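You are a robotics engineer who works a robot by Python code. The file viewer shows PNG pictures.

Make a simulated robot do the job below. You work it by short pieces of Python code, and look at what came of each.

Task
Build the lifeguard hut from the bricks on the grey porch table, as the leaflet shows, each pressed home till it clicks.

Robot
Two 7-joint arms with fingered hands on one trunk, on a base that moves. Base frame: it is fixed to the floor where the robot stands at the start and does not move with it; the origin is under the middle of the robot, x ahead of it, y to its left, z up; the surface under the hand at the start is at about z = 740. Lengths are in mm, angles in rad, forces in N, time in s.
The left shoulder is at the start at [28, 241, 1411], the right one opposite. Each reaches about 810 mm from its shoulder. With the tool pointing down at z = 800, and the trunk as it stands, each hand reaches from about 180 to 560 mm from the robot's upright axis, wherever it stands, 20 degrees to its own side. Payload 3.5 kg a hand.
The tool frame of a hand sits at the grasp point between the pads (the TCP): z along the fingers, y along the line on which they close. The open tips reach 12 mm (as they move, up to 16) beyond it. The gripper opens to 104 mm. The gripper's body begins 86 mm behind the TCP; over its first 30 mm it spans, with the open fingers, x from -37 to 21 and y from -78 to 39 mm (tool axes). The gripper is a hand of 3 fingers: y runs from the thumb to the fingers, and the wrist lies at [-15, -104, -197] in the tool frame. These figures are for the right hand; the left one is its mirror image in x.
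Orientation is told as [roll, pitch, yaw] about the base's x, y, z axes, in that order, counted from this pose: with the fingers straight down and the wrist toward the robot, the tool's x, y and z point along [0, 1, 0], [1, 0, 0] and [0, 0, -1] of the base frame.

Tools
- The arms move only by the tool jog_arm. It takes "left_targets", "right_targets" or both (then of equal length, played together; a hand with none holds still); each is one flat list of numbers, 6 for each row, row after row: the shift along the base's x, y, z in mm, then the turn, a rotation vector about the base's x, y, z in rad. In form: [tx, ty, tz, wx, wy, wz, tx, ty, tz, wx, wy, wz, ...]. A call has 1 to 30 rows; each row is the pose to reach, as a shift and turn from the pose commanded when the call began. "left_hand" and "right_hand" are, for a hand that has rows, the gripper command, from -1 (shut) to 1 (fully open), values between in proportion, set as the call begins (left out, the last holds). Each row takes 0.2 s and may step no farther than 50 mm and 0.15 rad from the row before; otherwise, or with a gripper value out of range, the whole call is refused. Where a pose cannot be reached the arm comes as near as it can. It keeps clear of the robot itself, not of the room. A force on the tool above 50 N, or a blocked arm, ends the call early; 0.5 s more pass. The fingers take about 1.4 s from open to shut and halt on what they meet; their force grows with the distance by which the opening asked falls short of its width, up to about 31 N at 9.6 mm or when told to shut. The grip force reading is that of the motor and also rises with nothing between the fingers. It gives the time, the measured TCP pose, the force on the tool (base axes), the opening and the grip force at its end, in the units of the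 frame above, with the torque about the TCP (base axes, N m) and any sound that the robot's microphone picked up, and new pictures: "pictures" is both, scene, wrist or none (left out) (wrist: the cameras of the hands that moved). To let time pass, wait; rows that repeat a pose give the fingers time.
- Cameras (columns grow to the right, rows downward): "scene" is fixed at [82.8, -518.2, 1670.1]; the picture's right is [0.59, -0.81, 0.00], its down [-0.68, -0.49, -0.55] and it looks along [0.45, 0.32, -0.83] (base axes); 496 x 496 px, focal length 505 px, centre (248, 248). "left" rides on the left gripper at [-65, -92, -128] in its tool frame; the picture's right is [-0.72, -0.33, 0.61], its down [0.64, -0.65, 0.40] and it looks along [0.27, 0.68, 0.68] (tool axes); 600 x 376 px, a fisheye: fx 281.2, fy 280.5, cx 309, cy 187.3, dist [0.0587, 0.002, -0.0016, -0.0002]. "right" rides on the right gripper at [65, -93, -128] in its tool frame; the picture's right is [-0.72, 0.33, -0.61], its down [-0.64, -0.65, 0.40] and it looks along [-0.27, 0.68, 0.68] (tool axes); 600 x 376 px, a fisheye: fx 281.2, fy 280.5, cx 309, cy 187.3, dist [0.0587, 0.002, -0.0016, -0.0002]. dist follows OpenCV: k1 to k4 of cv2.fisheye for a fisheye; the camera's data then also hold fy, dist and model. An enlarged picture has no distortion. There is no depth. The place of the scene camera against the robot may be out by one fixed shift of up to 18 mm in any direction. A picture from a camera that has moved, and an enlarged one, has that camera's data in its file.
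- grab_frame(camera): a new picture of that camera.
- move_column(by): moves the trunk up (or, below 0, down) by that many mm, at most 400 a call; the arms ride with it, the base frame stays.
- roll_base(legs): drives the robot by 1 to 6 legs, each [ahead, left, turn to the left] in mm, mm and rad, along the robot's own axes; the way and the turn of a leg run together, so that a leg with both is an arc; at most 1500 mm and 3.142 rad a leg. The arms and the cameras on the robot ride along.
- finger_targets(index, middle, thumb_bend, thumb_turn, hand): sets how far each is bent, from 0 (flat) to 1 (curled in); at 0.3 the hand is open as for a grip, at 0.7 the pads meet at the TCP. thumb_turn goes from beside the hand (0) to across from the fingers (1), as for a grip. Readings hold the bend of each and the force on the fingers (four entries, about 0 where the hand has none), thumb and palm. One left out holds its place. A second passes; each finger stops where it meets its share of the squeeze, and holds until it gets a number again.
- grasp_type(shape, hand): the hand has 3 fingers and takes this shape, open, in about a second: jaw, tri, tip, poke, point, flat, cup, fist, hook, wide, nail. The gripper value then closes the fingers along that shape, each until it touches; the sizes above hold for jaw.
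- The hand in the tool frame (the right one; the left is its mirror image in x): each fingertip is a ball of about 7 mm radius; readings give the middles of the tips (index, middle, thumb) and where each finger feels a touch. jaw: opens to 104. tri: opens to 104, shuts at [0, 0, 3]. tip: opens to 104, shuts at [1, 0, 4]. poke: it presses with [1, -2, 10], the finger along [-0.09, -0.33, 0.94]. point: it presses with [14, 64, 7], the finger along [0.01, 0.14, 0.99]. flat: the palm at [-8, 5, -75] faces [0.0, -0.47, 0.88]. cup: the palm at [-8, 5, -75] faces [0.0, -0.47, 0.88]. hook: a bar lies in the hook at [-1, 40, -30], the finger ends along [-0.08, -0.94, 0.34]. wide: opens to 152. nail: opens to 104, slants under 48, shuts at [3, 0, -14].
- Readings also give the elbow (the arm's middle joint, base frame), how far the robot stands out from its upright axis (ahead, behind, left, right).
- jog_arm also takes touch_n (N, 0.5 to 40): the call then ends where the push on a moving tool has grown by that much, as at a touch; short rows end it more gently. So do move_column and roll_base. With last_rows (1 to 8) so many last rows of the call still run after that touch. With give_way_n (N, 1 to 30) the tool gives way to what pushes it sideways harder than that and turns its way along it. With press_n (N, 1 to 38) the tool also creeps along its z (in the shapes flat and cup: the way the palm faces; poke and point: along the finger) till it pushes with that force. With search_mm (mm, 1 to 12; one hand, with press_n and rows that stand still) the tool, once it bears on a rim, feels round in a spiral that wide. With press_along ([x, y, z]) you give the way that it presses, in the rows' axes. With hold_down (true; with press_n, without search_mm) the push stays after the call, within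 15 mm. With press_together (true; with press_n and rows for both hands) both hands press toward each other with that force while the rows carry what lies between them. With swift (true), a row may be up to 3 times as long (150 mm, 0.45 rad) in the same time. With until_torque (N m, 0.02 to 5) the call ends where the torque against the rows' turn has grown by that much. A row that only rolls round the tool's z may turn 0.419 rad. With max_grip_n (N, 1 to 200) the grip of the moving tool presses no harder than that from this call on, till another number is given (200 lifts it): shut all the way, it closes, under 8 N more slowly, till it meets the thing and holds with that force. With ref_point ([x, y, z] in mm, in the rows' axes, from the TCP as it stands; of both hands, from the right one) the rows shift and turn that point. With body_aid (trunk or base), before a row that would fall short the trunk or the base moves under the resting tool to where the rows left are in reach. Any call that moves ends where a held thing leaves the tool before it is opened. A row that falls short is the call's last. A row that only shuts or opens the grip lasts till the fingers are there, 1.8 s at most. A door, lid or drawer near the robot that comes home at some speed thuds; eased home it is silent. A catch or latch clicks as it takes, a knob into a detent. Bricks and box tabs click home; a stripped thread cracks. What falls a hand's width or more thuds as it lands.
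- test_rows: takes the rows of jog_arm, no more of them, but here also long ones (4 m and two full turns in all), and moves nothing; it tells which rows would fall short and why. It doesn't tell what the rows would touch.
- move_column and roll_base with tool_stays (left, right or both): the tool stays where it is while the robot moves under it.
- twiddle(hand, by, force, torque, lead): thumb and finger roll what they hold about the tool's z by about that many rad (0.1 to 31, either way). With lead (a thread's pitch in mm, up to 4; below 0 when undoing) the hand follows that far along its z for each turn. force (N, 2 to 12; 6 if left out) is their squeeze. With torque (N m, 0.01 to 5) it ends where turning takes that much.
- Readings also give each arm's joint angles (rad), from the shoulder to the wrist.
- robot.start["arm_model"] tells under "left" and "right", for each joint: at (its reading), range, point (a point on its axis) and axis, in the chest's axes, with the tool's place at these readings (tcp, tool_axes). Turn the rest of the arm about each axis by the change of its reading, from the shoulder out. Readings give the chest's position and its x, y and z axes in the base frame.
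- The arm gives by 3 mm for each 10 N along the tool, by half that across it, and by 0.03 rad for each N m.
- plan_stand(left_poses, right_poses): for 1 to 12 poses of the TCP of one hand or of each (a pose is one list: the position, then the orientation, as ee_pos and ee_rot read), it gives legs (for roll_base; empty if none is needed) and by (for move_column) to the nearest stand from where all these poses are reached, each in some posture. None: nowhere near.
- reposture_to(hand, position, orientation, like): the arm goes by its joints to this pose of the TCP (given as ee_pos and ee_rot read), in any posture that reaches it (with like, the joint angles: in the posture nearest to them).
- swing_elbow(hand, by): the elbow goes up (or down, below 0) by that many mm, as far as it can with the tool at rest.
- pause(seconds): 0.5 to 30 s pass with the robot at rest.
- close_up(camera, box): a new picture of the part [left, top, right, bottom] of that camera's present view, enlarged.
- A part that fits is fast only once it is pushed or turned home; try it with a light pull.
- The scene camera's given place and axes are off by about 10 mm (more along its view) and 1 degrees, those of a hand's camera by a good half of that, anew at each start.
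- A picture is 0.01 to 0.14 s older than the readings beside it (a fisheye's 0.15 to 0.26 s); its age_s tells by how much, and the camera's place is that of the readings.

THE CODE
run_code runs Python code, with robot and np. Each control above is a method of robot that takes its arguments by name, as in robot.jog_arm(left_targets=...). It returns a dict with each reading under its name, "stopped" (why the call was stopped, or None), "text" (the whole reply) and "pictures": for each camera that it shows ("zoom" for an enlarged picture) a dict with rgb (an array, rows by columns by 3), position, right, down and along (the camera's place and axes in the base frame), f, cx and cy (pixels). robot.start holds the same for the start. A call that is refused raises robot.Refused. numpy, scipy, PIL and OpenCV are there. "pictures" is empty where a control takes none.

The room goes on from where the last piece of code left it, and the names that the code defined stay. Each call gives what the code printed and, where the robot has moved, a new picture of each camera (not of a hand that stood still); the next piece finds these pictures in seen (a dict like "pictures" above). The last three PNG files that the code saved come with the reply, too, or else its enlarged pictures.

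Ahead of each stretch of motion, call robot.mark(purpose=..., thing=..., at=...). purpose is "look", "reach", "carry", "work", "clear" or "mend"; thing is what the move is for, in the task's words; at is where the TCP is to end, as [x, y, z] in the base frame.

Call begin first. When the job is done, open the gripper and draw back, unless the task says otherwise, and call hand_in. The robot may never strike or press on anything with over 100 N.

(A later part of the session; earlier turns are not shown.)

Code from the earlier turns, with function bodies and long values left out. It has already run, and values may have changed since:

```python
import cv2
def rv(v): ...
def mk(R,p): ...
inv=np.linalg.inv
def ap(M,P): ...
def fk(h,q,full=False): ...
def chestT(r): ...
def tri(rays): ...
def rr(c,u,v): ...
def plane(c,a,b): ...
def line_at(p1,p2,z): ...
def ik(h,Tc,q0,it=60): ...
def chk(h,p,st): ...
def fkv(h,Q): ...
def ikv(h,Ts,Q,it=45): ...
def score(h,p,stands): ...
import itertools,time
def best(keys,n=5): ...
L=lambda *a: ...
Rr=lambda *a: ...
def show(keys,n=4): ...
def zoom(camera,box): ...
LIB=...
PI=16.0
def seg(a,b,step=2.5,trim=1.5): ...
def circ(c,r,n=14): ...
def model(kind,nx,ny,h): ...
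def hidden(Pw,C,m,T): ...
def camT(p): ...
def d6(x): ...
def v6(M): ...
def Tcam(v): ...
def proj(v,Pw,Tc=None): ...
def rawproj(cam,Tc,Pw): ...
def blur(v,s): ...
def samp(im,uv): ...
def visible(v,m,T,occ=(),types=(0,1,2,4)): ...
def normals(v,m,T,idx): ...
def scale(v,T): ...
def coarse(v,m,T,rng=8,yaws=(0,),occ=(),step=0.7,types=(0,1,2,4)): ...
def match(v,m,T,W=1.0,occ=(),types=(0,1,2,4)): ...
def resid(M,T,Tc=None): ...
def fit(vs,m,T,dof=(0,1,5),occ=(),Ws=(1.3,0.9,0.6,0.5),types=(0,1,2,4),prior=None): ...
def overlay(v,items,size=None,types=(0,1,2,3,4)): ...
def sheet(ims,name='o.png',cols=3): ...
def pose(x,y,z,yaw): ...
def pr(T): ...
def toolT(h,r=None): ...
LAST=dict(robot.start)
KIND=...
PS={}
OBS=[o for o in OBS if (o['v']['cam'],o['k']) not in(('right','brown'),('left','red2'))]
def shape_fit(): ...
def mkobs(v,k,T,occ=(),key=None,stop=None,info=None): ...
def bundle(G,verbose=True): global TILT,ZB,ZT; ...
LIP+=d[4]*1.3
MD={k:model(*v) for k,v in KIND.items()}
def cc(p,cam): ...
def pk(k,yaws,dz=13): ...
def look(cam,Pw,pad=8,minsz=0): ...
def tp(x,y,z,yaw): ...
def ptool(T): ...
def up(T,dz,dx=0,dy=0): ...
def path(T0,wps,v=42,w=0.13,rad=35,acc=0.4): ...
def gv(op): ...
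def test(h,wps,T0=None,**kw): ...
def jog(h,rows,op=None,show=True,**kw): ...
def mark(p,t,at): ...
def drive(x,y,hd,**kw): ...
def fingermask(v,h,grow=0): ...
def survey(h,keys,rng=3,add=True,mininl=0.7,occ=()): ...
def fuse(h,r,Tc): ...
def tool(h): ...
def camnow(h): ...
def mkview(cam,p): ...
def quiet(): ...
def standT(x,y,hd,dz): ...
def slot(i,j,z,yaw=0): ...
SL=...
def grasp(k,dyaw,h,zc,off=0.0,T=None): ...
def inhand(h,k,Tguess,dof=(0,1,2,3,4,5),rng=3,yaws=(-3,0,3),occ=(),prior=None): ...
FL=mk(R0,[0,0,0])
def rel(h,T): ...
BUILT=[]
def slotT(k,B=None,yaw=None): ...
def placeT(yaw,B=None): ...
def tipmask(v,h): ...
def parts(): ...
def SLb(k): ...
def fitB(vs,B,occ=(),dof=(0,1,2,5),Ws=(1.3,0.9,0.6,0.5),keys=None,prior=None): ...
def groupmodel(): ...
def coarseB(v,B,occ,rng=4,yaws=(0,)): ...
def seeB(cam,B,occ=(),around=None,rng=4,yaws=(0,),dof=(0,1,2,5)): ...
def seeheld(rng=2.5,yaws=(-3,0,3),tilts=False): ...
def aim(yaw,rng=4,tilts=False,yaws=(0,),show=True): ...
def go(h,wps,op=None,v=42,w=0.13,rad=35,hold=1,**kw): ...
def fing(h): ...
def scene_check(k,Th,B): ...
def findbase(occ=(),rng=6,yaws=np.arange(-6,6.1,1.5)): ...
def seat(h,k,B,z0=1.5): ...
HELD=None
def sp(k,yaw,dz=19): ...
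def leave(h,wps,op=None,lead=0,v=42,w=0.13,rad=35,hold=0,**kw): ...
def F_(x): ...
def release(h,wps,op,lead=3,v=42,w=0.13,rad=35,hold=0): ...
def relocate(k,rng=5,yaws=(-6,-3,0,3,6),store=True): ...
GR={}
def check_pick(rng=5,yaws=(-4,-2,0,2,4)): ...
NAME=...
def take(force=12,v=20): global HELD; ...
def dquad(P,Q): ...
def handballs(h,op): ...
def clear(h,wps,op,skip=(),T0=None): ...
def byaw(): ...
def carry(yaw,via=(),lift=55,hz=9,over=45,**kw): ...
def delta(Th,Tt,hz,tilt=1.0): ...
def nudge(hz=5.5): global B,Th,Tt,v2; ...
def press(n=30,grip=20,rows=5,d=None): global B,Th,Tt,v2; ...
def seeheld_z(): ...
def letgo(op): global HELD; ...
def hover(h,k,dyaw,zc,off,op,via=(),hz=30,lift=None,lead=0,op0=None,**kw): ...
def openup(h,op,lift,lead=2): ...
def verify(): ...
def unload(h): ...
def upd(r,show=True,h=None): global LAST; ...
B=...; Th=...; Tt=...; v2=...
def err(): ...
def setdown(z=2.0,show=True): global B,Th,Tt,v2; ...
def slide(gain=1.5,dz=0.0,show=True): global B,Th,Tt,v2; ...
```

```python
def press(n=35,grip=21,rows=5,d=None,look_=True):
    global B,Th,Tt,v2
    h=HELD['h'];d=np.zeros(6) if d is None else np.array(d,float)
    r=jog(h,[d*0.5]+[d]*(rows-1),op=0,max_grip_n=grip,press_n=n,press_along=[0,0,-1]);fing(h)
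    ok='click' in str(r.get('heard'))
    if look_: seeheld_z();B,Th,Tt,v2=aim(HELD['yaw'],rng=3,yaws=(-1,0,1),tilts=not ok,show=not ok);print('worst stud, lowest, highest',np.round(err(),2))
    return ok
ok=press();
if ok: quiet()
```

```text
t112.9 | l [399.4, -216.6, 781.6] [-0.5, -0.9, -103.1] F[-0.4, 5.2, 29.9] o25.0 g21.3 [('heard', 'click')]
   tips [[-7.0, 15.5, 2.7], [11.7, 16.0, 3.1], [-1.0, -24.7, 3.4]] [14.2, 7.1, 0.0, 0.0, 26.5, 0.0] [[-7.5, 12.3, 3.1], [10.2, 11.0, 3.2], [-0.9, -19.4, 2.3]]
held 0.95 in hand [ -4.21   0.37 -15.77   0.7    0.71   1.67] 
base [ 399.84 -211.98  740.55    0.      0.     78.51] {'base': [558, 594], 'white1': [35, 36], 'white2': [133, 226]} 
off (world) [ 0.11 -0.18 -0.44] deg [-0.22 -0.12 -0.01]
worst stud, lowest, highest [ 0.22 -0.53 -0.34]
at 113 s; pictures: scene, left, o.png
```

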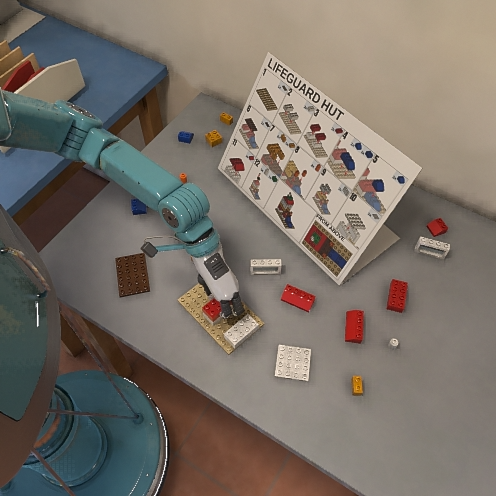

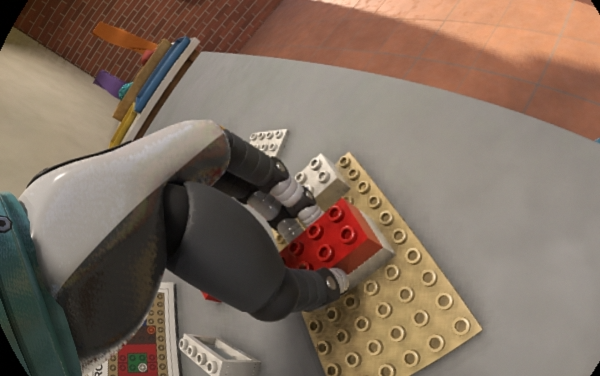

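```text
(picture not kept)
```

```python
letgo(50);openup('left',50,35)
im=verify()
def sp(k,yaw,dz=19): T=PS['base']@SL[k];return (T[0,3],T[1,3],T[2,3]+dz,yaw+byaw())
opts={'red2':pk('red2',[-71],19)+pk('red2',[-71],70),'blue22':pk('blue22',[-80],19),'bs1':pk('bslope1',[-136],19),'bs2':pk('bslope2',[-69],19),'brown':pk('brown',[-41.5],10),'y24':pk('yel24',[-86],19),'y12a':pk('yel12a',[-10],19),'y12b':pk('yel12b',[-57.5],19),'p_r':[sp('red2',-90,50)],'p_b':[sp('blue22',0,50)],'p_bs1':[sp('bslope1',0,50)],'p_br':[sp('brown',0,40)],'p_y':[sp('yel12b',0,40)]}
stands=[s for s in itertools.product([32],[-170,-140,-110,-80,-50],[-70,-61,-52,-43],[-160,-190,-220])]
S2={k:np.array([score('left',p,stands) for p in v]).min(0,keepdims=True) for k,v in opts.items()}
show(['red2','p_r'],2);print();show(['red2','p_r','blue22','bs1','p_b','p_bs1'],3);print();show(['red2','p_r','blue22','bs1','p_b','p_bs1','bs2'],2);quiet()
```

```text
t113.6 | l [399.5, -214.8, 782.3] [-0.5, -0.7, -103.4] F[0.8, 0.8, 14.3] o24.5 g13.4 
t117.0 | l [398.3, -213.7, 808.6] [-1.0, -0.5, -103.7] F[0.3, 0.1, -0.5] o50.0 g0.0 
scene base [ 400.81 -214.07  740.19    0.      0.     78.1 ] {'base': [586, 825], 'white1': [43, 58], 'white2': [223, 239], 'red1': [158, 239]}
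seat red1 scene [ 0.   -0.   -0.25 -0.03 -0.15  0.  ] 0.68
(32, -110, -61, -160) 0.31 {'red2': [0.53], 'blue22': [0.83], 'bs1': [0.97], 'bs2': [-1.0], 'brown': [0.34], 'y24': [0.58], 'y12a': [-1.0], 'y12b': [0.8], 'p_r': [0.31], 'p_b': [0.17], 'p_bs1': [0.13], 'p_br': [0.18], 'p_y': [0.15]}
(32, -170, -52, -160) 0.3 {'red2': [0.62], 'blue22': [0.88], 'bs1': [1.0], 'bs2': [-1.0], 'brown': [0.38], 'y24': [0.63], 'y12a': [-1.0], 'y12b': [0.77], 'p_r': [0.3], 'p_b': [0.14], 'p_bs1': [0.12], 'p_br': [0.14], 'p_y': [0.1]}

(32, -50, -70, -160) 0.15 {'red2': [0.28], 'blue22': [0.76], 'bs1': [0.98], 'bs2': [-1.0], 'brown': [0.31], 'y24': [0.54], 'y12a': [0.41], 'y12b': [0.84], 'p_r': [0.33], 'p_b': [0.2], 'p_bs1': [0.15], 'p_br': [0.24], 'p_y': [0.2]}
(32, -110, -61, -160) 0.13 {'red2': [0.53], 'blue22': [0.83], 'bs1': [0.97], 'bs2': [-1.0], 'brown': [0.34], 'y24': [0.58], 'y12a': [-1.0], 'y12b': [0.8], 'p_r': [0.31], 'p_b': [0.17], 'p_bs1': [0.13], 'p_br': [0.18], 'p_y': [0.15]}
(32, -170, -52, -160) 0.12 {'red2': [0.62], 'blue22': [0.88], 'bs1': [1.0], 'bs2': [-1.0], 'brown': [0.38], 'y24': [0.63], 'y12a': [-1.0], 'y12b': [0.77], 'p_r': [0.3], 'p_b': [0.14], 'p_bs1': [0.12], 'p_br': [0.14], 'p_y': [0.1]}

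(32, -50, -70, -190) 0.04 {'red2': [0.69], 'blue22': [0.71], 'bs1': [0.88], 'bs2': [0.16], 'brown': [0.2], 'y24': [0.44], 'y12a': [0.68], 'y12b': [0.9], 'p_r': [0.23], 'p_b': [0.08], 'p_bs1': [0.04], 'p_br': [0.13], 'p_y': [0.1]}
(32, -170, -70, -160) -1.0 {'red2': [1.14], 'blue22': [0.44], 'bs1': [0.79], 'bs2': [-1.0], 'brown': [0.36], 'y24': [0.66], 'y12a': [-1.0], 'y12b': [0.77], 'p_r': [0.17], 'p_b': [0.08], 'p_bs1': [0.09], 'p_br': [-1.0], 'p_y': [-1.0]}
at 117 s; pictures: scene, left, o.png
```

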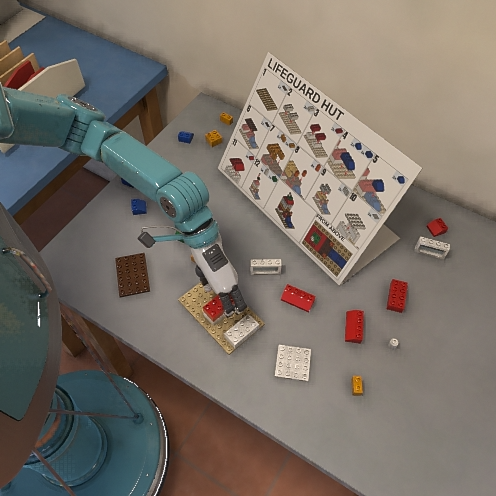

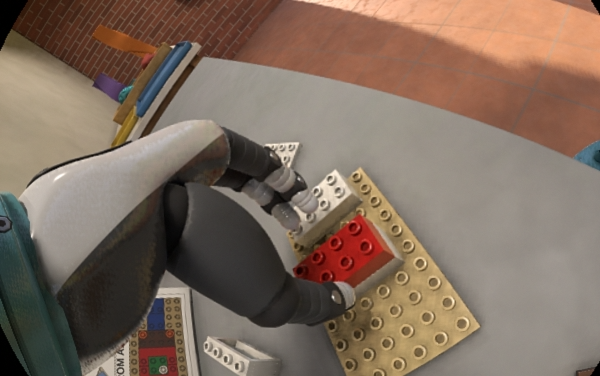

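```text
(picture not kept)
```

```python
def unload(h):
    F=np.array(LAST[h+'_wrist_force']);return np.r_[F*[.15,.15,.47],0,0,0]
c=tool('left');via=tp(470,-260,835,-80)
mark('reach',NAME['red2'],grasp('red2',0,'left',18.5,0.5))
go('left',[up(c,22),via],hold=0,rad=15)
drive(32,-105,-59)
if hover('left','red2',0,18.5,0.5,52,via=[tp(560,-470,825,-73)]): check_pick()
print(LAST['left_elbow'])
```

```text
t118.6 | l [472.1, -260.1, 832.1] [0.1, 0.2, -80.0] F[-1.2, 0.5, -0.1] o50.0 g0.2 
   at [ 471.86 -259.71  832.72   -0.07    0.12  -80.05] miss [ 1.86  0.29 -2.28  0.11  0.09 -0.05]
t120.1 | l [440.4, -432.1, 833.5] [0.0, 0.1, -88.0] F[0.0, 0.9, -0.1] o50.0 g0.0 | r [-130.0, -542.4, 802.6] [-0.1, 0.1, -59.4] F[0.5, 0.0, -0.2] o103.8 g0.1 
[31.9, -106.8, -1.037] [557.0, 240.0, 483.0, 499.0]
[ 640.18 -489.28  758.93    0.05   -0.02  -70.57] every row is in reach {'red2': 19.8, 'leaflet': 23.2, 'rs2': 49.3, 'wround': 55.2}
t122.0 | l [639.9, -491.3, 790.8] [-0.2, 0.1, -70.5] F[-0.7, -0.3, 0.1] o51.7 g0.0 
   miss [-0.1  -1.81  1.59]
hand red2 [ 0.17  0.92 -1.33  0.03] {'n': 219, 'nvis': 220, 'inl': 0.98, 'med': 0.043}
scene red2 [0.02 0.02 0.03] 0.96
[482.5, -146.9, 1030.5]
at 122 s; pictures: scene, right, left, o.png
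```

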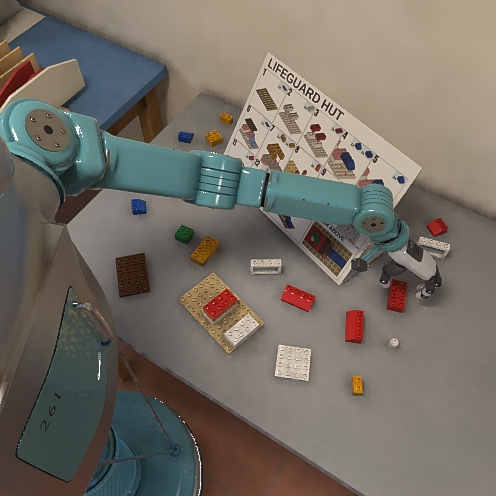

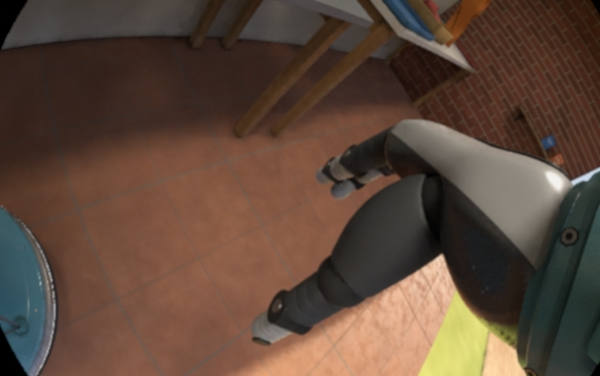

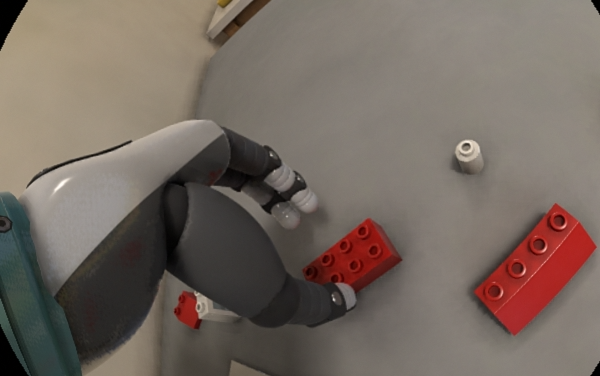

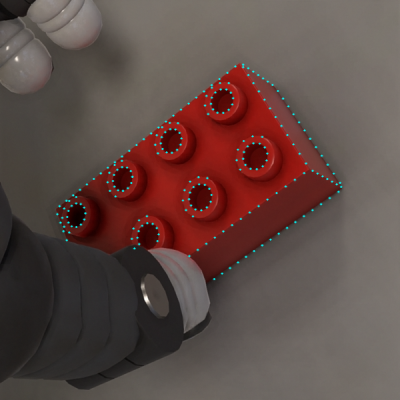

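```python
def fixy(y=-2.0):
    X=FL@HELD['X'];X[0,3]=y;HELD['X']=inv(FL)@X
vv,Th=take();fixy()
if carry(-90,via=[tp(550,-465,822,-76)],lift=45,hz=8,over=38):
    fing('left');B,Th,Tt,v2=aim(HELD['yaw'],rng=5)
```

```text
t123.9 | l [640.3, -486.1, 754.7] [0.3, -0.2, -70.5] F[0.1, -0.3, -0.2] o51.7 g0.0 
   at [ 640.19 -486.15  755.      0.2    -0.12  -70.54] miss [-0.17  2.21 -2.59 -0.05 -0.17 -0.  ]
t125.6 | l [640.2, -486.2, 754.7] [0.3, -0.2, -70.5] F[0.2, 0.4, -0.2] o27.3 g11.6 
   tips [[-5.0, 19.8, 3.7], [11.1, 19.3, 4.8], [-0.1, -22.0, 2.6]] [7.4, 3.8, 0.1, 0.0, 10.8, 0.0] [[-6.1, 15.2, 3.4], [10.6, 15.5, 5.1], [-0.2, -15.7, 2.8]]
in hand [ -0.55   1.23 -15.06   0.23   1.36   1.57] {'n': 176, 'nvis': 179, 'inl': 0.89, 'med': 0.034}
[ 386.09 -278.02  780.9    -0.19   -1.37 -103.46] every row is in reach {'white2': 3.8, 'leaflet': 12.4, 'red1': 15.3, 'white1': 23.4}
t128.5 | l [387.4, -278.7, 789.3] [-0.1, -1.2, -103.6] F[-0.4, -1.3, -0.4] o26.6 g12.2 
   at [ 387.02 -278.78  789.17   -0.11   -1.17 -103.63] miss [ 0.93 -0.76  0.27  0.17 -0.13 -0.16]
   tips [[-5.0, 19.8, 3.7], [11.1, 19.3, 4.8], [-0.1, -22.0, 2.6]] [7.1, 3.8, 0.0, 0.0, 10.8, 0.0] [[-5.8, 14.6, 4.7], [11.5, 15.0, 3.3], [-0.6, -15.7, 3.0]]
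held 0.91 in hand [ -0.71   1.33 -15.14   0.28   1.05   1.07] 
base [ 400.77 -212.99  739.84    0.      0.     77.99] {'base': [260, 277], 'white1': [35, 39], 'white2': [41, 47], 'red1': [192, 196]} 
off (world) [ 0.93 -3.11  8.58] deg [-0.15 -0.12 -0.54]
at 129 s; pictures: scene, left, o.png
```

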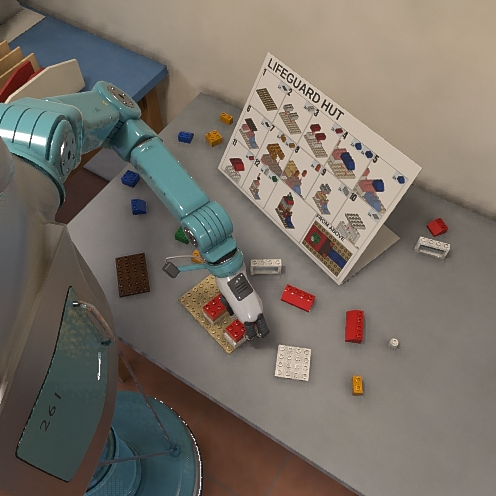

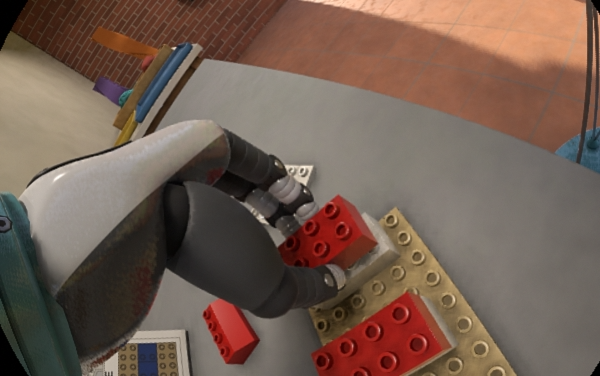

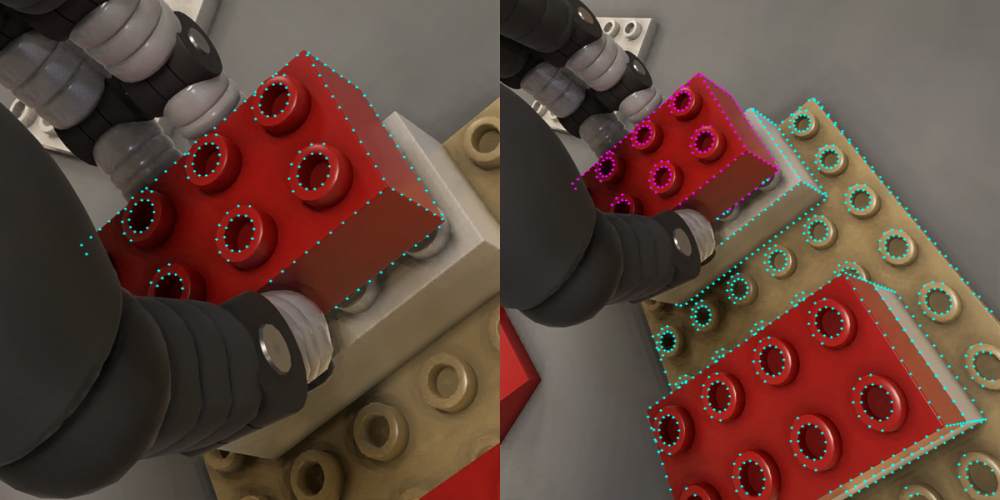

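```python
def inline(tol=0.55):
    w,lo,hi=err();return w<tol
def fit_in(tol=0.55,n=3,z=2.0):
    setdown(z=z,show=False)
    for i in range(n):
        if inline(tol): return True
        if err()[0]>3.5: return False
        slide(1.6,show=False)
    return inline(tol)
ok=fit_in() and press()
print(ok)
if ok: quiet()
else: _=aim(HELD['yaw'],rng=3)
```

```text
t129.8 | l [386.3, -275.2, 784.9] [-0.1, -1.2, -103.0] F[0.8, 0.2, 1.6] o27.2 g11.7 
held 0.94 in hand [ -0.83   1.36 -14.9    0.41   1.22   1.19] 
base [ 400.45 -212.55  740.58    0.      0.     78.  ] {'base': [234, 245], 'white1': [35, 38], 'white2': [21, 37], 'red1': [187, 190]} 
off (world) [ 0.06 -0.09  3.64] deg [-0.02 -0.3   0.17]
worst stud, lowest, highest [0.18 3.51 3.77]
t131.2 | l [384.9, -278.6, 775.9] [-0.2, -1.8, -103.0] F[-1.2, 5.9, 29.5] o27.5 g21.0 [('heard', 'click')]
   tips [[-5.2, 17.3, 1.7], [10.8, 16.5, 3.5], [0.1, -24.1, 3.7]] [14.4, 6.7, 0.0, 0.1, 26.3, 0.0] [[-5.7, 13.3, 2.1], [10.6, 11.7, 2.6], [-0.1, -19.7, 3.3]]
held 0.94 in hand [ -3.05   1.81 -11.11   0.43   1.69   1.1 ] 
base [ 400.12 -213.45  739.32    0.      0.     77.96] {'base': [204, 215], 'white1': [33, 38], 'white2': [25, 35], 'red1': [178, 188]} 
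off (world) [ 0.1  -0.21 -0.14] deg [-0.18 -0.2   0.13]
worst stud, lowest, highest [ 0.29 -0.25 -0.02]
True
at 131 s; pictures: scene, left, o.png
```

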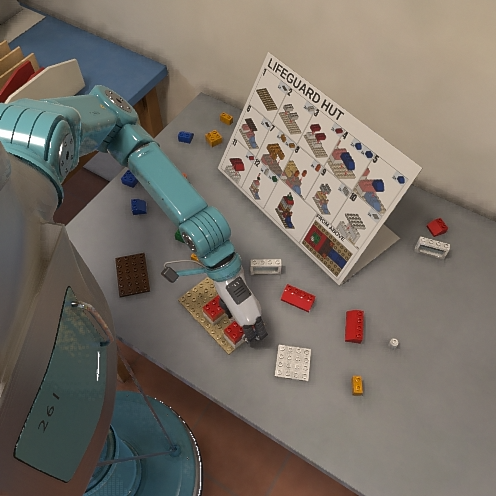

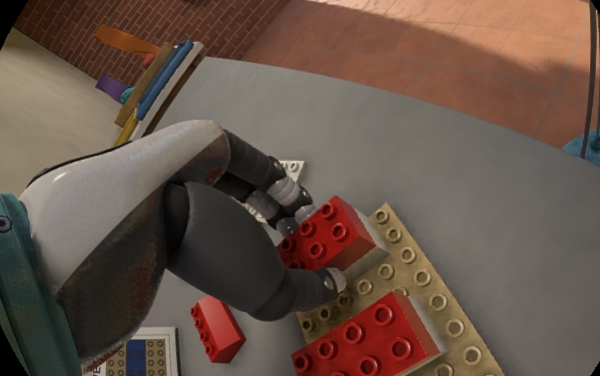

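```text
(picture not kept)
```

```python
letgo(48);openup('left',48,40)
im=verify()
Tt_=tool('left');v=look('scene',ap(Tt_,[[-35,40,-70],[35,40,-70],[-35,30,15],[35,30,15],[0,-40,0],[0,-50,-60]]),pad=3)
im=cv2.resize(v['rgb'],None,fx=1.6,fy=1.6,interpolation=cv2.INTER_CUBIC);tips=np.array(LAST['left_fingertips']);print(tips)
for x,col in((-20,(255,0,0)),(-16,(255,255,0)),(20,(0,255,0)),(24,(0,255,255))):
    for z in range(5,-50,-5):
        u=proj(v,ap(Tt_,[x,tips[0,1]+max(0,4-z)*0.35,z]))*1.6;cv2.circle(im,(int(u[0]),int(u[1])),2,col,-1)
for t in tips: u=proj(v,ap(Tt_,t))*1.6;cv2.circle(im,(int(u[0]),int(u[1])),int(7*scale(v,Tt_)*1.6),(255,0,255),1)
sheet([im])
```

```text
t131.8 | l [385.7, -277.9, 777.7] [-0.2, -1.5, -102.9] F[0.6, 0.0, 5.2] o26.5 g13.3 
t135.0 | l [385.4, -274.8, 815.3] [-0.2, -1.5, -102.9] F[0.4, -0.7, 0.8] o47.9 g0.1 
scene base [ 400.38 -214.23  740.19    0.      0.     77.78] {'base': [539, 732], 'white1': [39, 58], 'white2': [41, 58], 'red1': [129, 239], 'red2': [163, 239]}
seat red2 scene [ 0.   -0.   -0.47  0.04 -0.09  0.  ] 0.71
[[ -5.7  30.8   3. ]
 [ 11.3  31.4   4.2]
 [  0.4 -32.6   3.3]]
at 135 s; pictures: scene, left, o.png
```

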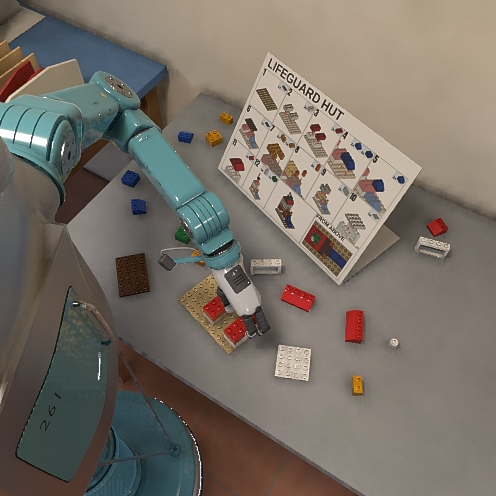

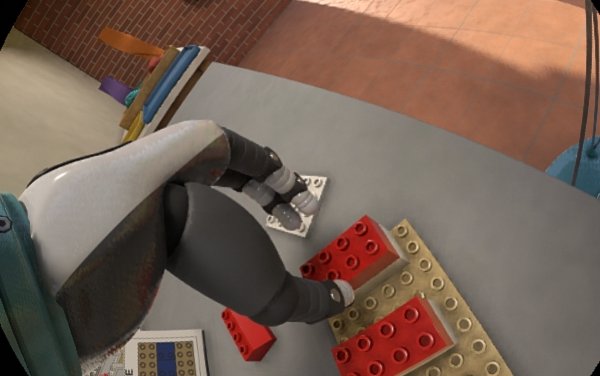

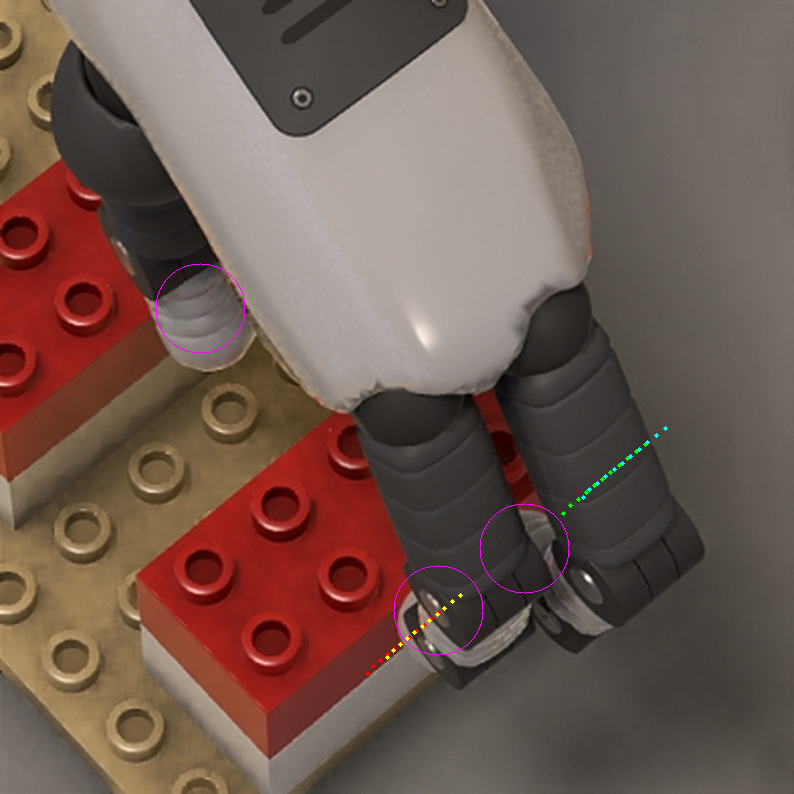

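```python
mark('reach',NAME['blue22'],grasp('blue22',-90,'left',18.5,-1.5))
drive(25,10,-52)
if hover('left','blue22',-90,18.5,-1.5,50,lift=12): check_pick()
```

```text
t136.7 | l [396.0, -114.4, 813.4] [-0.2, -1.5, -95.3] F[0.4, 0.5, 0.7] o47.9 g0.0 | r [-79.7, -447.3, 801.5] [0.1, -0.1, -51.8] F[0.3, -0.2, 0.3] o103.8 g0.2 
[24.0, 5.8, -0.904] [387.0, 240.0, 573.0, 499.0]
[552.33 172.75 758.83   0.05  -0.01 -79.55] every row is in reach {'blue22': 19.1, 'bslope1': 43.4, 'red1': 47.4, 'green': 47.7}
t140.4 | l [554.1, 174.5, 790.4] [-0.1, -0.1, -79.6] F[0.0, 0.4, 0.0] o49.4 g0.1 
   miss [0.57 1.09 1.55]
hand blue22 [-2.08  1.39 -0.53  0.41] {'n': 153, 'nvis': 154, 'inl': 0.98, 'med': 0.046}
scene blue22 [ 0.   -0.02 -0.11] 0.89
at 140 s; pictures: scene, right, left, o.png
```

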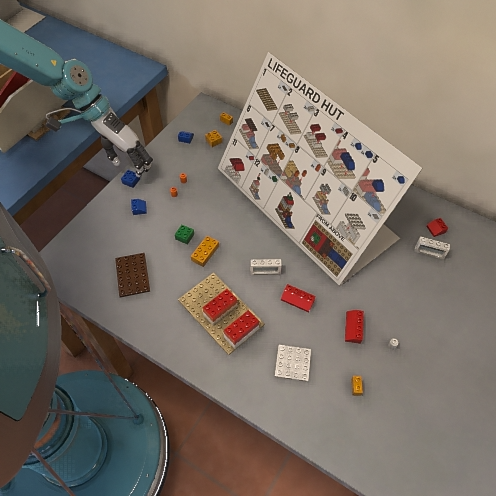

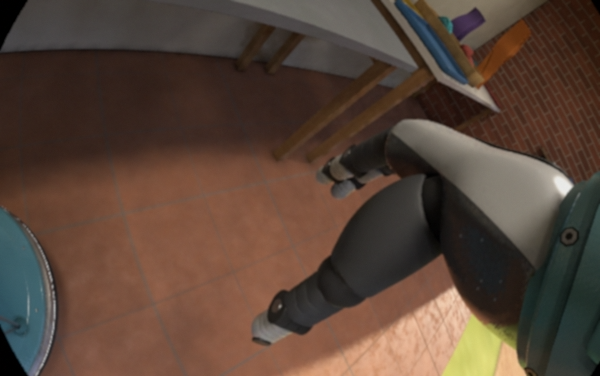

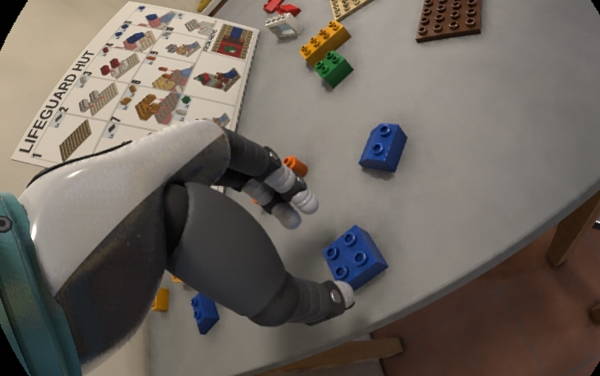

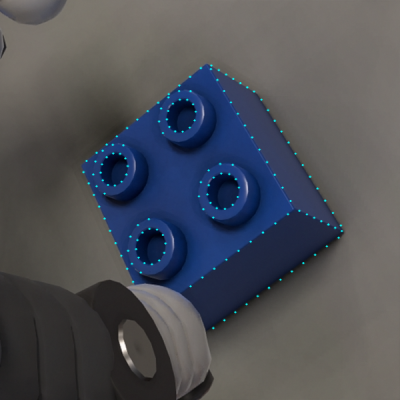

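```python
def take(force=12,v=20,ybias=-1.5):
    global HELD
    h,k=GR['h'],GR['k'];T=GR['T'];tl=GR.pop('tilt',np.eye(4));G_=lambda T: grasp(k,GR['dyaw'],h,GR['zc'],GR['off'],T)@tl@mk(np.eye(3),[0,-ybias,0])
    rows=path(tool(h),[up(G_(T),2.5)],v=v);jog(h,np.r_[rows,rows[-1:]])
    rd=KIND[k][0]=='round';vv=look(h,ap(T,MD[k]['box']),pad=14,minsz=60);vv['mask']=tipmask(vv,h)
    s,T1=coarse(vv,MD[k],T,4,(0,),step=0.5);T2,info,_=fit([vv],MD[k],T1,dof=(0,1,2) if rd else (0,1,2,5),prior=np.array([0,0,.1,0,0,0]),types=(0,1,2,3,4))
    if info['inl']>0.7: T=T2
    d=G_(T)[:3,3]-tool(h)[:3,3];print('   last correction',np.round(d,2),info['inl'])
    if np.linalg.norm(d)>8: print('too far off');return None,None
    jog(h,[np.r_[d,0,0,0]]*2,op=0,max_grip_n=force);fing(h)
    HELD=dict(k=k,h=h,X=inv(tool(h))@T)
    Th,info,vv=seeheld(rng=4,yaws=(-6,-3,0,3,6));print('in hand',rel(h,Th),info);return vv,Th
def carry(yaw,via=(),lift=55,hz=9,over=45,side=(0,0),**kw):
    h=HELD['h'];HELD['yaw']=yaw+byaw();t0=placeT(HELD['yaw']);c=tool(h);s=PS['base'][:3,:2]@np.array(side,float);t=up(t0,0,s[0],s[1])
    wps=[up(c,lift)]+list(via)+[up(t,over,s[0],s[1]),up(t,hz)]
    tx=test(h,wps+[t0]).split('\n')[0];cl=clear(h,wps,LAST[h+'_opening']+5);print(ptool(t0),tx,cl)
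    if not tx.startswith('every') or cl.get('leaflet',99)<8: return False
    mark('carry',NAME[HELD['k']],t0);go(h,wps,hold=2,rad=40,**kw);return True
vv,Th=take()
if carry(0,hz=9,over=55,side=(5,0)):
    fing('left');B,Th,Tt,v2=aim(HELD['yaw'],rng=5)
```

```text
t142.1 | l [550.4, 172.0, 759.5] [0.3, 0.0, -79.0] F[0.1, -0.1, -0.6] o49.4 g0.0 
   last correction [0.76 0.15 0.08] 0.99
t143.8 | l [550.8, 171.9, 759.2] [0.3, 0.0, -79.1] F[0.3, -0.8, 0.8] o27.9 g12.2 
   tips [[-5.9, 19.5, 4.2], [11.4, 20.5, 3.0], [-0.3, -21.3, 2.8]] [7.3, 3.8, 0.0, 0.0, 10.9, 0.0] [[-6.4, 14.9, 4.7], [11.4, 15.7, 3.5], [-0.1, -15.8, 2.3]]
in hand [ -0.5   -1.25 -18.94   0.39   0.19  89.78] {'n': 126, 'nvis': 126, 'inl': 0.99, 'med': 0.046}
[ 407.76 -181.87  765.54    0.19   -0.39  -12.  ] every row is in reach {'red1': 4.9, 'white1': 5.5, 'bslope1': 32.6, 'green': 35.1}
t147.0 | l [411.3, -176.6, 776.0] [-0.1, -0.3, -11.9] F[0.0, 0.0, 0.1] o27.6 g11.7 
   at [ 410.64 -176.77  776.52   -0.22   -0.3   -11.87] miss [ 1.82  0.21  1.98 -0.38  0.17  0.12]
   tips [[-6.0, 18.8, 3.6], [11.4, 20.5, 3.0], [-0.3, -21.3, 2.8]] [7.3, 3.5, 0.1, 0.0, 10.8, 0.0] [[-6.4, 15.2, 3.7], [10.7, 15.0, 2.9], [0.3, -15.7, 2.7]]
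held 0.85 in hand [ -0.51  -1.38 -19.02  -0.07   0.3   89.39] 
base [ 401.95 -213.36  740.46    0.      0.     77.75] {'base': [418, 464], 'white1': [46, 58], 'white2': [22, 24], 'red1': [224, 228], 'red2': [25, 25]} 
off (world) [ 1.19  3.98 10.64] deg [-0.59 -0.25 -0.23]
at 147 s; pictures: scene, left, o.png
```

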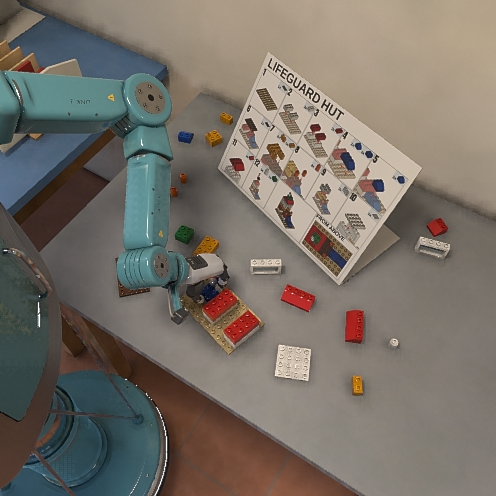

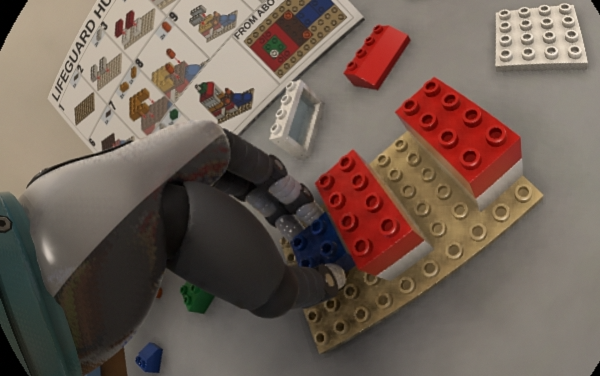

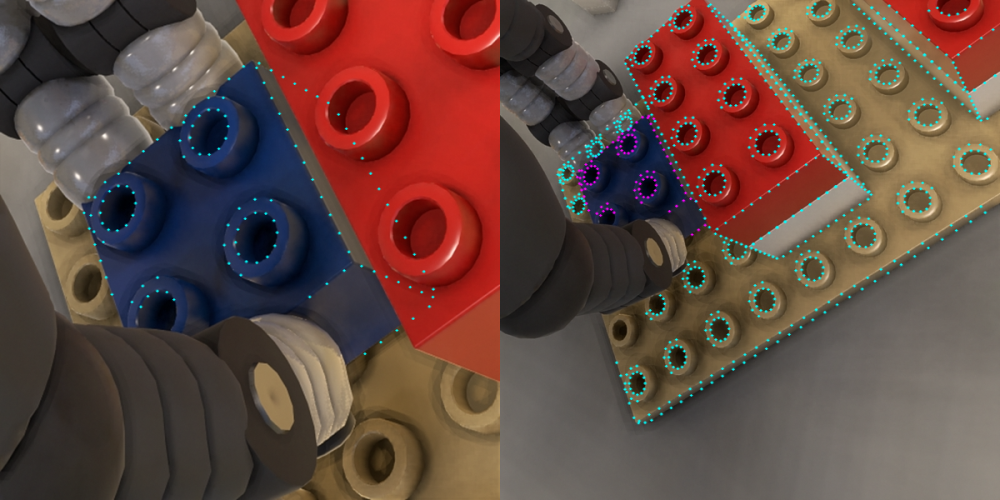

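```python
def seeheld(rng=2.5,yaws=(-3,0,3),tilts=False):
    h,k=HELD['h'],HELD['k'];T0=tool(h)@HELD['X'];rd=KIND[k][0]=='round'
    occ=[(MD[q],PS['base']@SLb(q)) for q in BUILT if (PS['base']@SLb(q))[2,3]+MD[q]['h']>T0[2,3]+3]
    v=look(h,ap(T0,MD[k]['box']),pad=10,minsz=60);v['mask']=tipmask(v,h);best=None
    tl=[(0,0)]+([(a,b) for a in(-.07,0,.07) for b in(-.07,0,.07) if a or b] if tilts else [])
    for a,b in tl:
        Ta=T0@mk(np.eye(3),[0,0,MD[k]['h']])@mk(rv([a,b,0]),[0,0,0])@mk(np.eye(3),[0,0,-MD[k]['h']])
        s,T1=coarse(v,MD[k],Ta,rng,(0,) if rd else yaws,step=0.5,occ=occ)
        T2,info,_=fit([v],MD[k],T1,dof=(0,1,2,3,4) if rd else range(6),prior=np.array([0,0,.05,1,1,0]),Ws=(1.3,1.0,0.8,0.6,0.5),types=(0,1,2,3,4),occ=occ)
        if best is None or info['inl']>best[1]['inl']: best=(T2,info)
    T2,info=best;HELD['X']=inv(tool(h))@T2
    return T2,info,v
B,Th,Tt,v2=aim(HELD['yaw'],rng=3,show=False)
ok=fit_in() and press(26,18)
print(ok)
if ok: quiet()
else: _=aim(HELD['yaw'],rng=3)
```

```text
held 0.92 in hand [ -0.43  -1.3  -19.11  -0.06   0.24  89.35] 
base [ 401.95 -213.36  740.46    0.      0.     77.75] {'base': [416, 464], 'white1': [46, 58], 'white2': [21, 24], 'red1': [224, 228], 'red2': [25, 25]} 
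off (world) [ 1.29  4.03 10.55] deg [-0.53 -0.26 -0.27]
t148.0 | l [408.5, -182.0, 769.9] [0.2, 0.0, -11.9] F[-0.2, 1.1, 5.5] o27.6 g12.1 
held 0.92 in hand [ -0.67  -1.25 -18.62   0.57   0.26  89.3 ] 
base [ 400.86 -214.26  740.54    0.      0.     77.71] {'base': [390, 433], 'white1': [45, 58], 'white2': [20, 23], 'red1': [221, 225], 'red2': [25, 25]} 
off (world) [ 0.47 -0.5   4.29] deg [-0.01  0.55 -0.31]
worst stud, lowest, highest [0.74 4.2  4.39]
t148.7 | l [408.6, -180.8, 767.8] [0.5, -0.1, -11.1] F[0.6, 0.1, 4.8] o27.6 g12.2 
held 0.94 in hand [ -0.08  -1.21 -18.99  -0.15   0.56  89.05] 
base [ 401.53 -213.38  739.89    0.      0.     77.86] {'base': [387, 434], 'white1': [47, 58], 'white2': [22, 25], 'red1': [222, 227], 'red2': [28, 28]} 
off (world) [ 0.02 -0.    3.11] deg [-0.24 -0.16  0.13]
worst stud, lowest, highest [0.05 3.05 3.17]
t150.1 | l [409.7, -183.3, 762.9] [0.1, -0.3, -11.1] F[-0.7, 2.7, 25.4] o27.0 g18.9 [('heard', 'click')]
   tips [[-6.0, 18.8, 3.6], [13.1, 19.8, 2.3], [0.6, -20.8, 3.0]] [12.1, 6.9, 0.1, 0.1, 20.4, 0.0] [[-6.0, 15.4, 4.2], [12.1, 15.1, 2.5], [-0.5, -16.1, 2.3]]
held 0.95 in hand [  0.33   0.11 -17.91   0.     0.52  88.95] 
base [ 401.01 -214.47  740.12    0.      0.     77.94] {'base': [377, 430], 'white1': [44, 58], 'white2': [18, 23], 'red1': [218, 219], 'red2': [23, 23]} 
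off (world) [ 0.86  0.29 -1.02] deg [-0.56 -0.21 -0.07]
worst stud, lowest, highest [ 0.92 -1.14 -0.91]
True
at 150 s; pictures: scene, left, o.png
```

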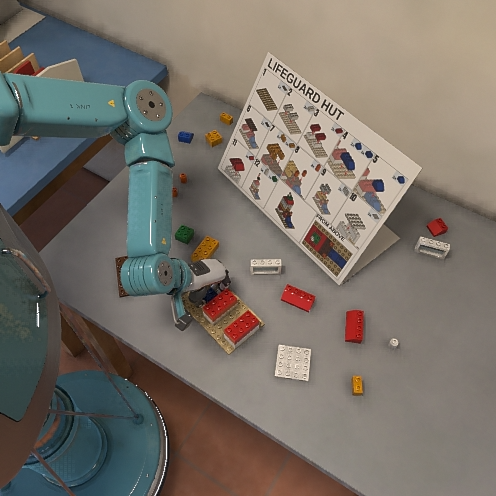

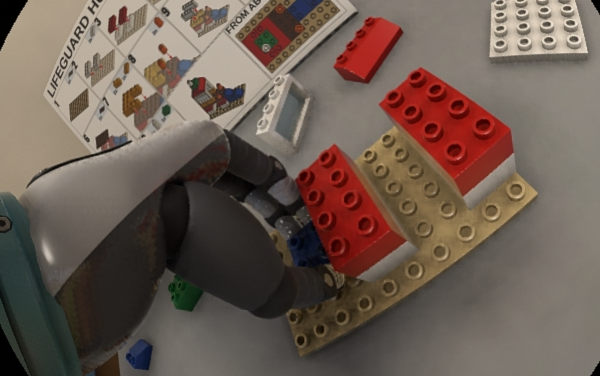

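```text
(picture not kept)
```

```python
letgo(44);openup('left',44,48)
if hover('left','bslope1',-90,17.5,4.5,50,lift=10):
    im=verify();check_pick()
```

```text
t150.7 | l [410.6, -180.9, 764.3] [0.3, 0.0, -11.1] F[0.2, -1.6, 3.7] o27.0 g12.6 
t153.0 | l [408.2, -179.9, 813.0] [0.3, 0.0, -11.0] F[0.4, -0.5, 0.4] o44.3 g0.1 
[ 497.43  102.7   757.78    0.04    0.04 -135.42] every row is in reach {'bslope1': 18.3, 'red1': 20.3, 'white1': 38.0, 'green': 43.3}
t157.7 | l [499.5, 104.1, 787.2] [0.3, -0.1, -135.6] F[-0.7, 0.7, 0.5] o48.9 g0.1 
   miss [ 0.83  2.14 -0.58]
scene base [ 400.48 -214.    740.19    0.      0.     77.97] {'base': [628, 685], 'white1': [52, 58], 'white2': [55, 58], 'red1': [218, 239], 'red2': [208, 239], 'blue22': [90, 103]}
seat blue22 scene [-0.    0.   -0.26  0.11  0.19  0.  ] 0.97
hand bslope1 [-0.71  2.52 -2.95  0.15] {'n': 124, 'nvis': 124, 'inl': 0.97, 'med': 0.066}
scene bslope1 [-0.02 -0.01  0.23] 0.56
at 158 s; pictures: scene, left, o.png
```

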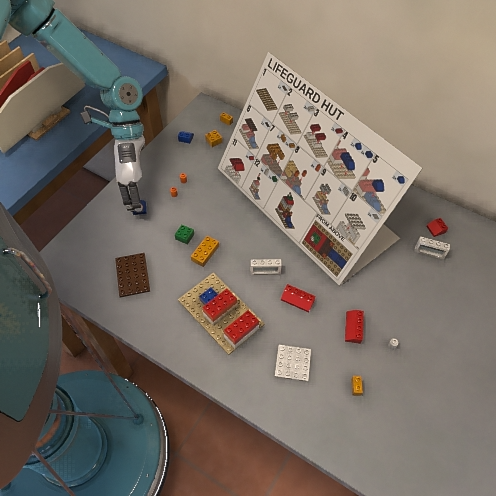

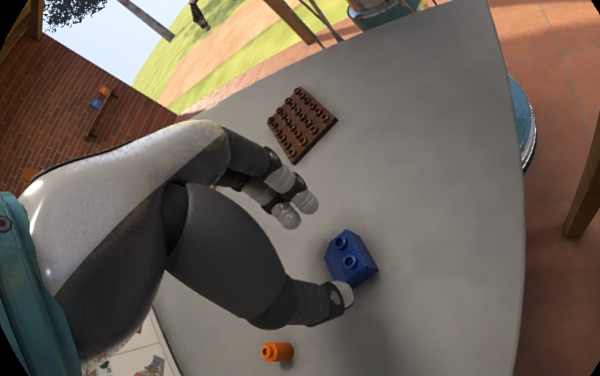

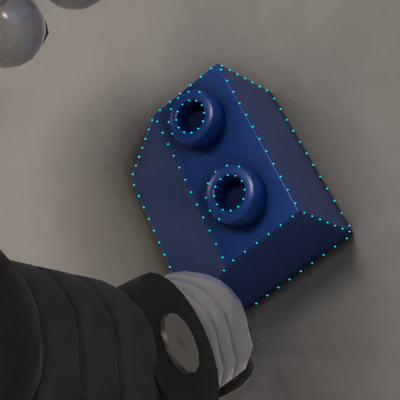

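```python
src=LIB[LIB.index('def model('):LIB.index('def hidden(')].replace('(a,LIP),(0,h),(-a,h)','(a,LIP),(XR,h),(-a,h)').replace('n=np.array([h-LIP,0,a]);n=n/np.linalg.norm(n);pl.append([*n,n[2]*h])','n=np.array([h-LIP,0,a-XR]);n=n/np.linalg.norm(n);pl.append([*n,n[2]*h+n[0]*XR])')
XR=0.;exec(src)
vb=look('left',ap(GR['T'],MD['bslope1']['box']),pad=6);vb['mask']=tipmask(vb,'left')
sl=[(vb,'bslope1',GR['T'])]+[(o['v'],o['k'],o['T']) for o in OBS if KIND[o['k']][0]=='slope' and o['v']['cam']!='scene']
print(LIP)
for XR,LIP in itertools.product((-0.5,0,0.5,1.0),(6.4,7.1,7.8)):
    out=[]
    for v,k,T_ in sl:
        m=model(*KIND[k]);T2,info,Ms=fit([v],m,T_,dof=(0,1,2,5),Ws=(0.8,0.5),types=(0,1,2,3,4));out.append((info['inl'],info['med'],T2[2,3]))
    out=np.array(out);print(XR,LIP,out[:,0].mean().round(3),out[:,1].mean().round(3),out[0])
quiet()
```

```text
7.096151302152861
-0.5 6.4 0.596 0.134 [  0.93   0.08 738.06]
-0.5 7.1 0.59 0.132 [  0.97   0.07 737.46]
-0.5 7.8 0.541 0.126 [  0.89   0.08 736.89]
0 6.4 0.623 0.13 [  0.94   0.09 737.88]
0 7.1 0.589 0.141 [  0.98   0.07 737.36]
0 7.8 0.514 0.147 [  0.91   0.09 736.76]
0.5 6.4 0.573 0.129 [  0.8    0.08 737.44]
0.5 7.1 0.556 0.138 [  0.88   0.06 737.15]
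0.5 7.8 0.537 0.146 [  0.92   0.08 736.25]
1.0 6.4 0.571 0.143 [  0.85   0.07 737.73]
1.0 7.1 0.527 0.144 [  0.87   0.06 737.26]
1.0 7.8 0.497 0.134 [  0.78   0.07 736.79]
at 158 s; pictures: o.png
```

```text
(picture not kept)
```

```python
XR=-0.2;LIP=7.0;MD={k:model(*v) for k,v in KIND.items()}
GR['T'][2,3]=0.5*(GR['T'][2,3]+PS['bslope1'][2,3])
vv,Th=take()
if carry(0,hz=9,over=55,side=(4,0)):
    fing('left');B,Th,Tt,v2=aim(HELD['yaw'],rng=5)
```

```text
t158.8 | l [493.6, 103.8, 757.1] [-0.1, 0.0, -135.3] F[0.0, 0.1, -0.2] o48.9 g0.1 
   last correction [ 0.98  0.7  -3.41] 0.89
t159.7 | l [495.8, 102.0, 753.9] [-0.1, 0.0, -135.3] F[0.1, 0.5, -0.4] o34.2 g0.1 
   tips [[-6.1, 22.9, 4.4], [10.6, 23.2, 3.2], [0.2, -25.2, 2.5]] [0.2, 0.0, 0.0, 0.0, 0.1, 0.1] None
in hand [ -1.87   3.57 -14.69  -0.3   -0.12  90.15] {'n': 109, 'nvis': 109, 'inl': 0.86, 'med': 0.056}
[ 414.97 -155.28  761.28   -0.13    0.3   -12.18] every row is in reach {'blue22': 4.5, 'yel24': 26.8, 'red1': 30.8, 'green': 34.2}
t167.0 | l [415.7, -151.3, 771.0] [0.3, 0.2, -12.1] F[-0.4, 1.0, 0.3] o26.6 g11.9 
   at [ 415.56 -151.86  770.87    0.24    0.27  -12.19] miss [-0.24 -0.5   0.59  0.35 -0.11 -0.01]
   tips [[-5.9, 17.9, 3.6], [11.3, 18.9, 2.7], [-0.1, -22.0, 3.3]] [7.3, 2.8, 0.0, 0.1, 10.0, 0.0] [[-4.8, 15.1, 4.7], [10.6, 14.6, 3.4], [1.0, -16.7, 2.2]]
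held 0.86 in hand [ -0.68   3.08 -13.68   0.3   -0.57  89.32] 
base [ 400.66 -213.55  739.85    0.      0.     77.84] {'base': [306, 337], 'white1': [14, 26], 'red1': [133, 142], 'blue22': [106, 111]} 
off (world) [ 1.35  2.35 10.96] deg [ 0.9   0.38 -0.7 ]
at 167 s; pictures: scene, left, o.png
```

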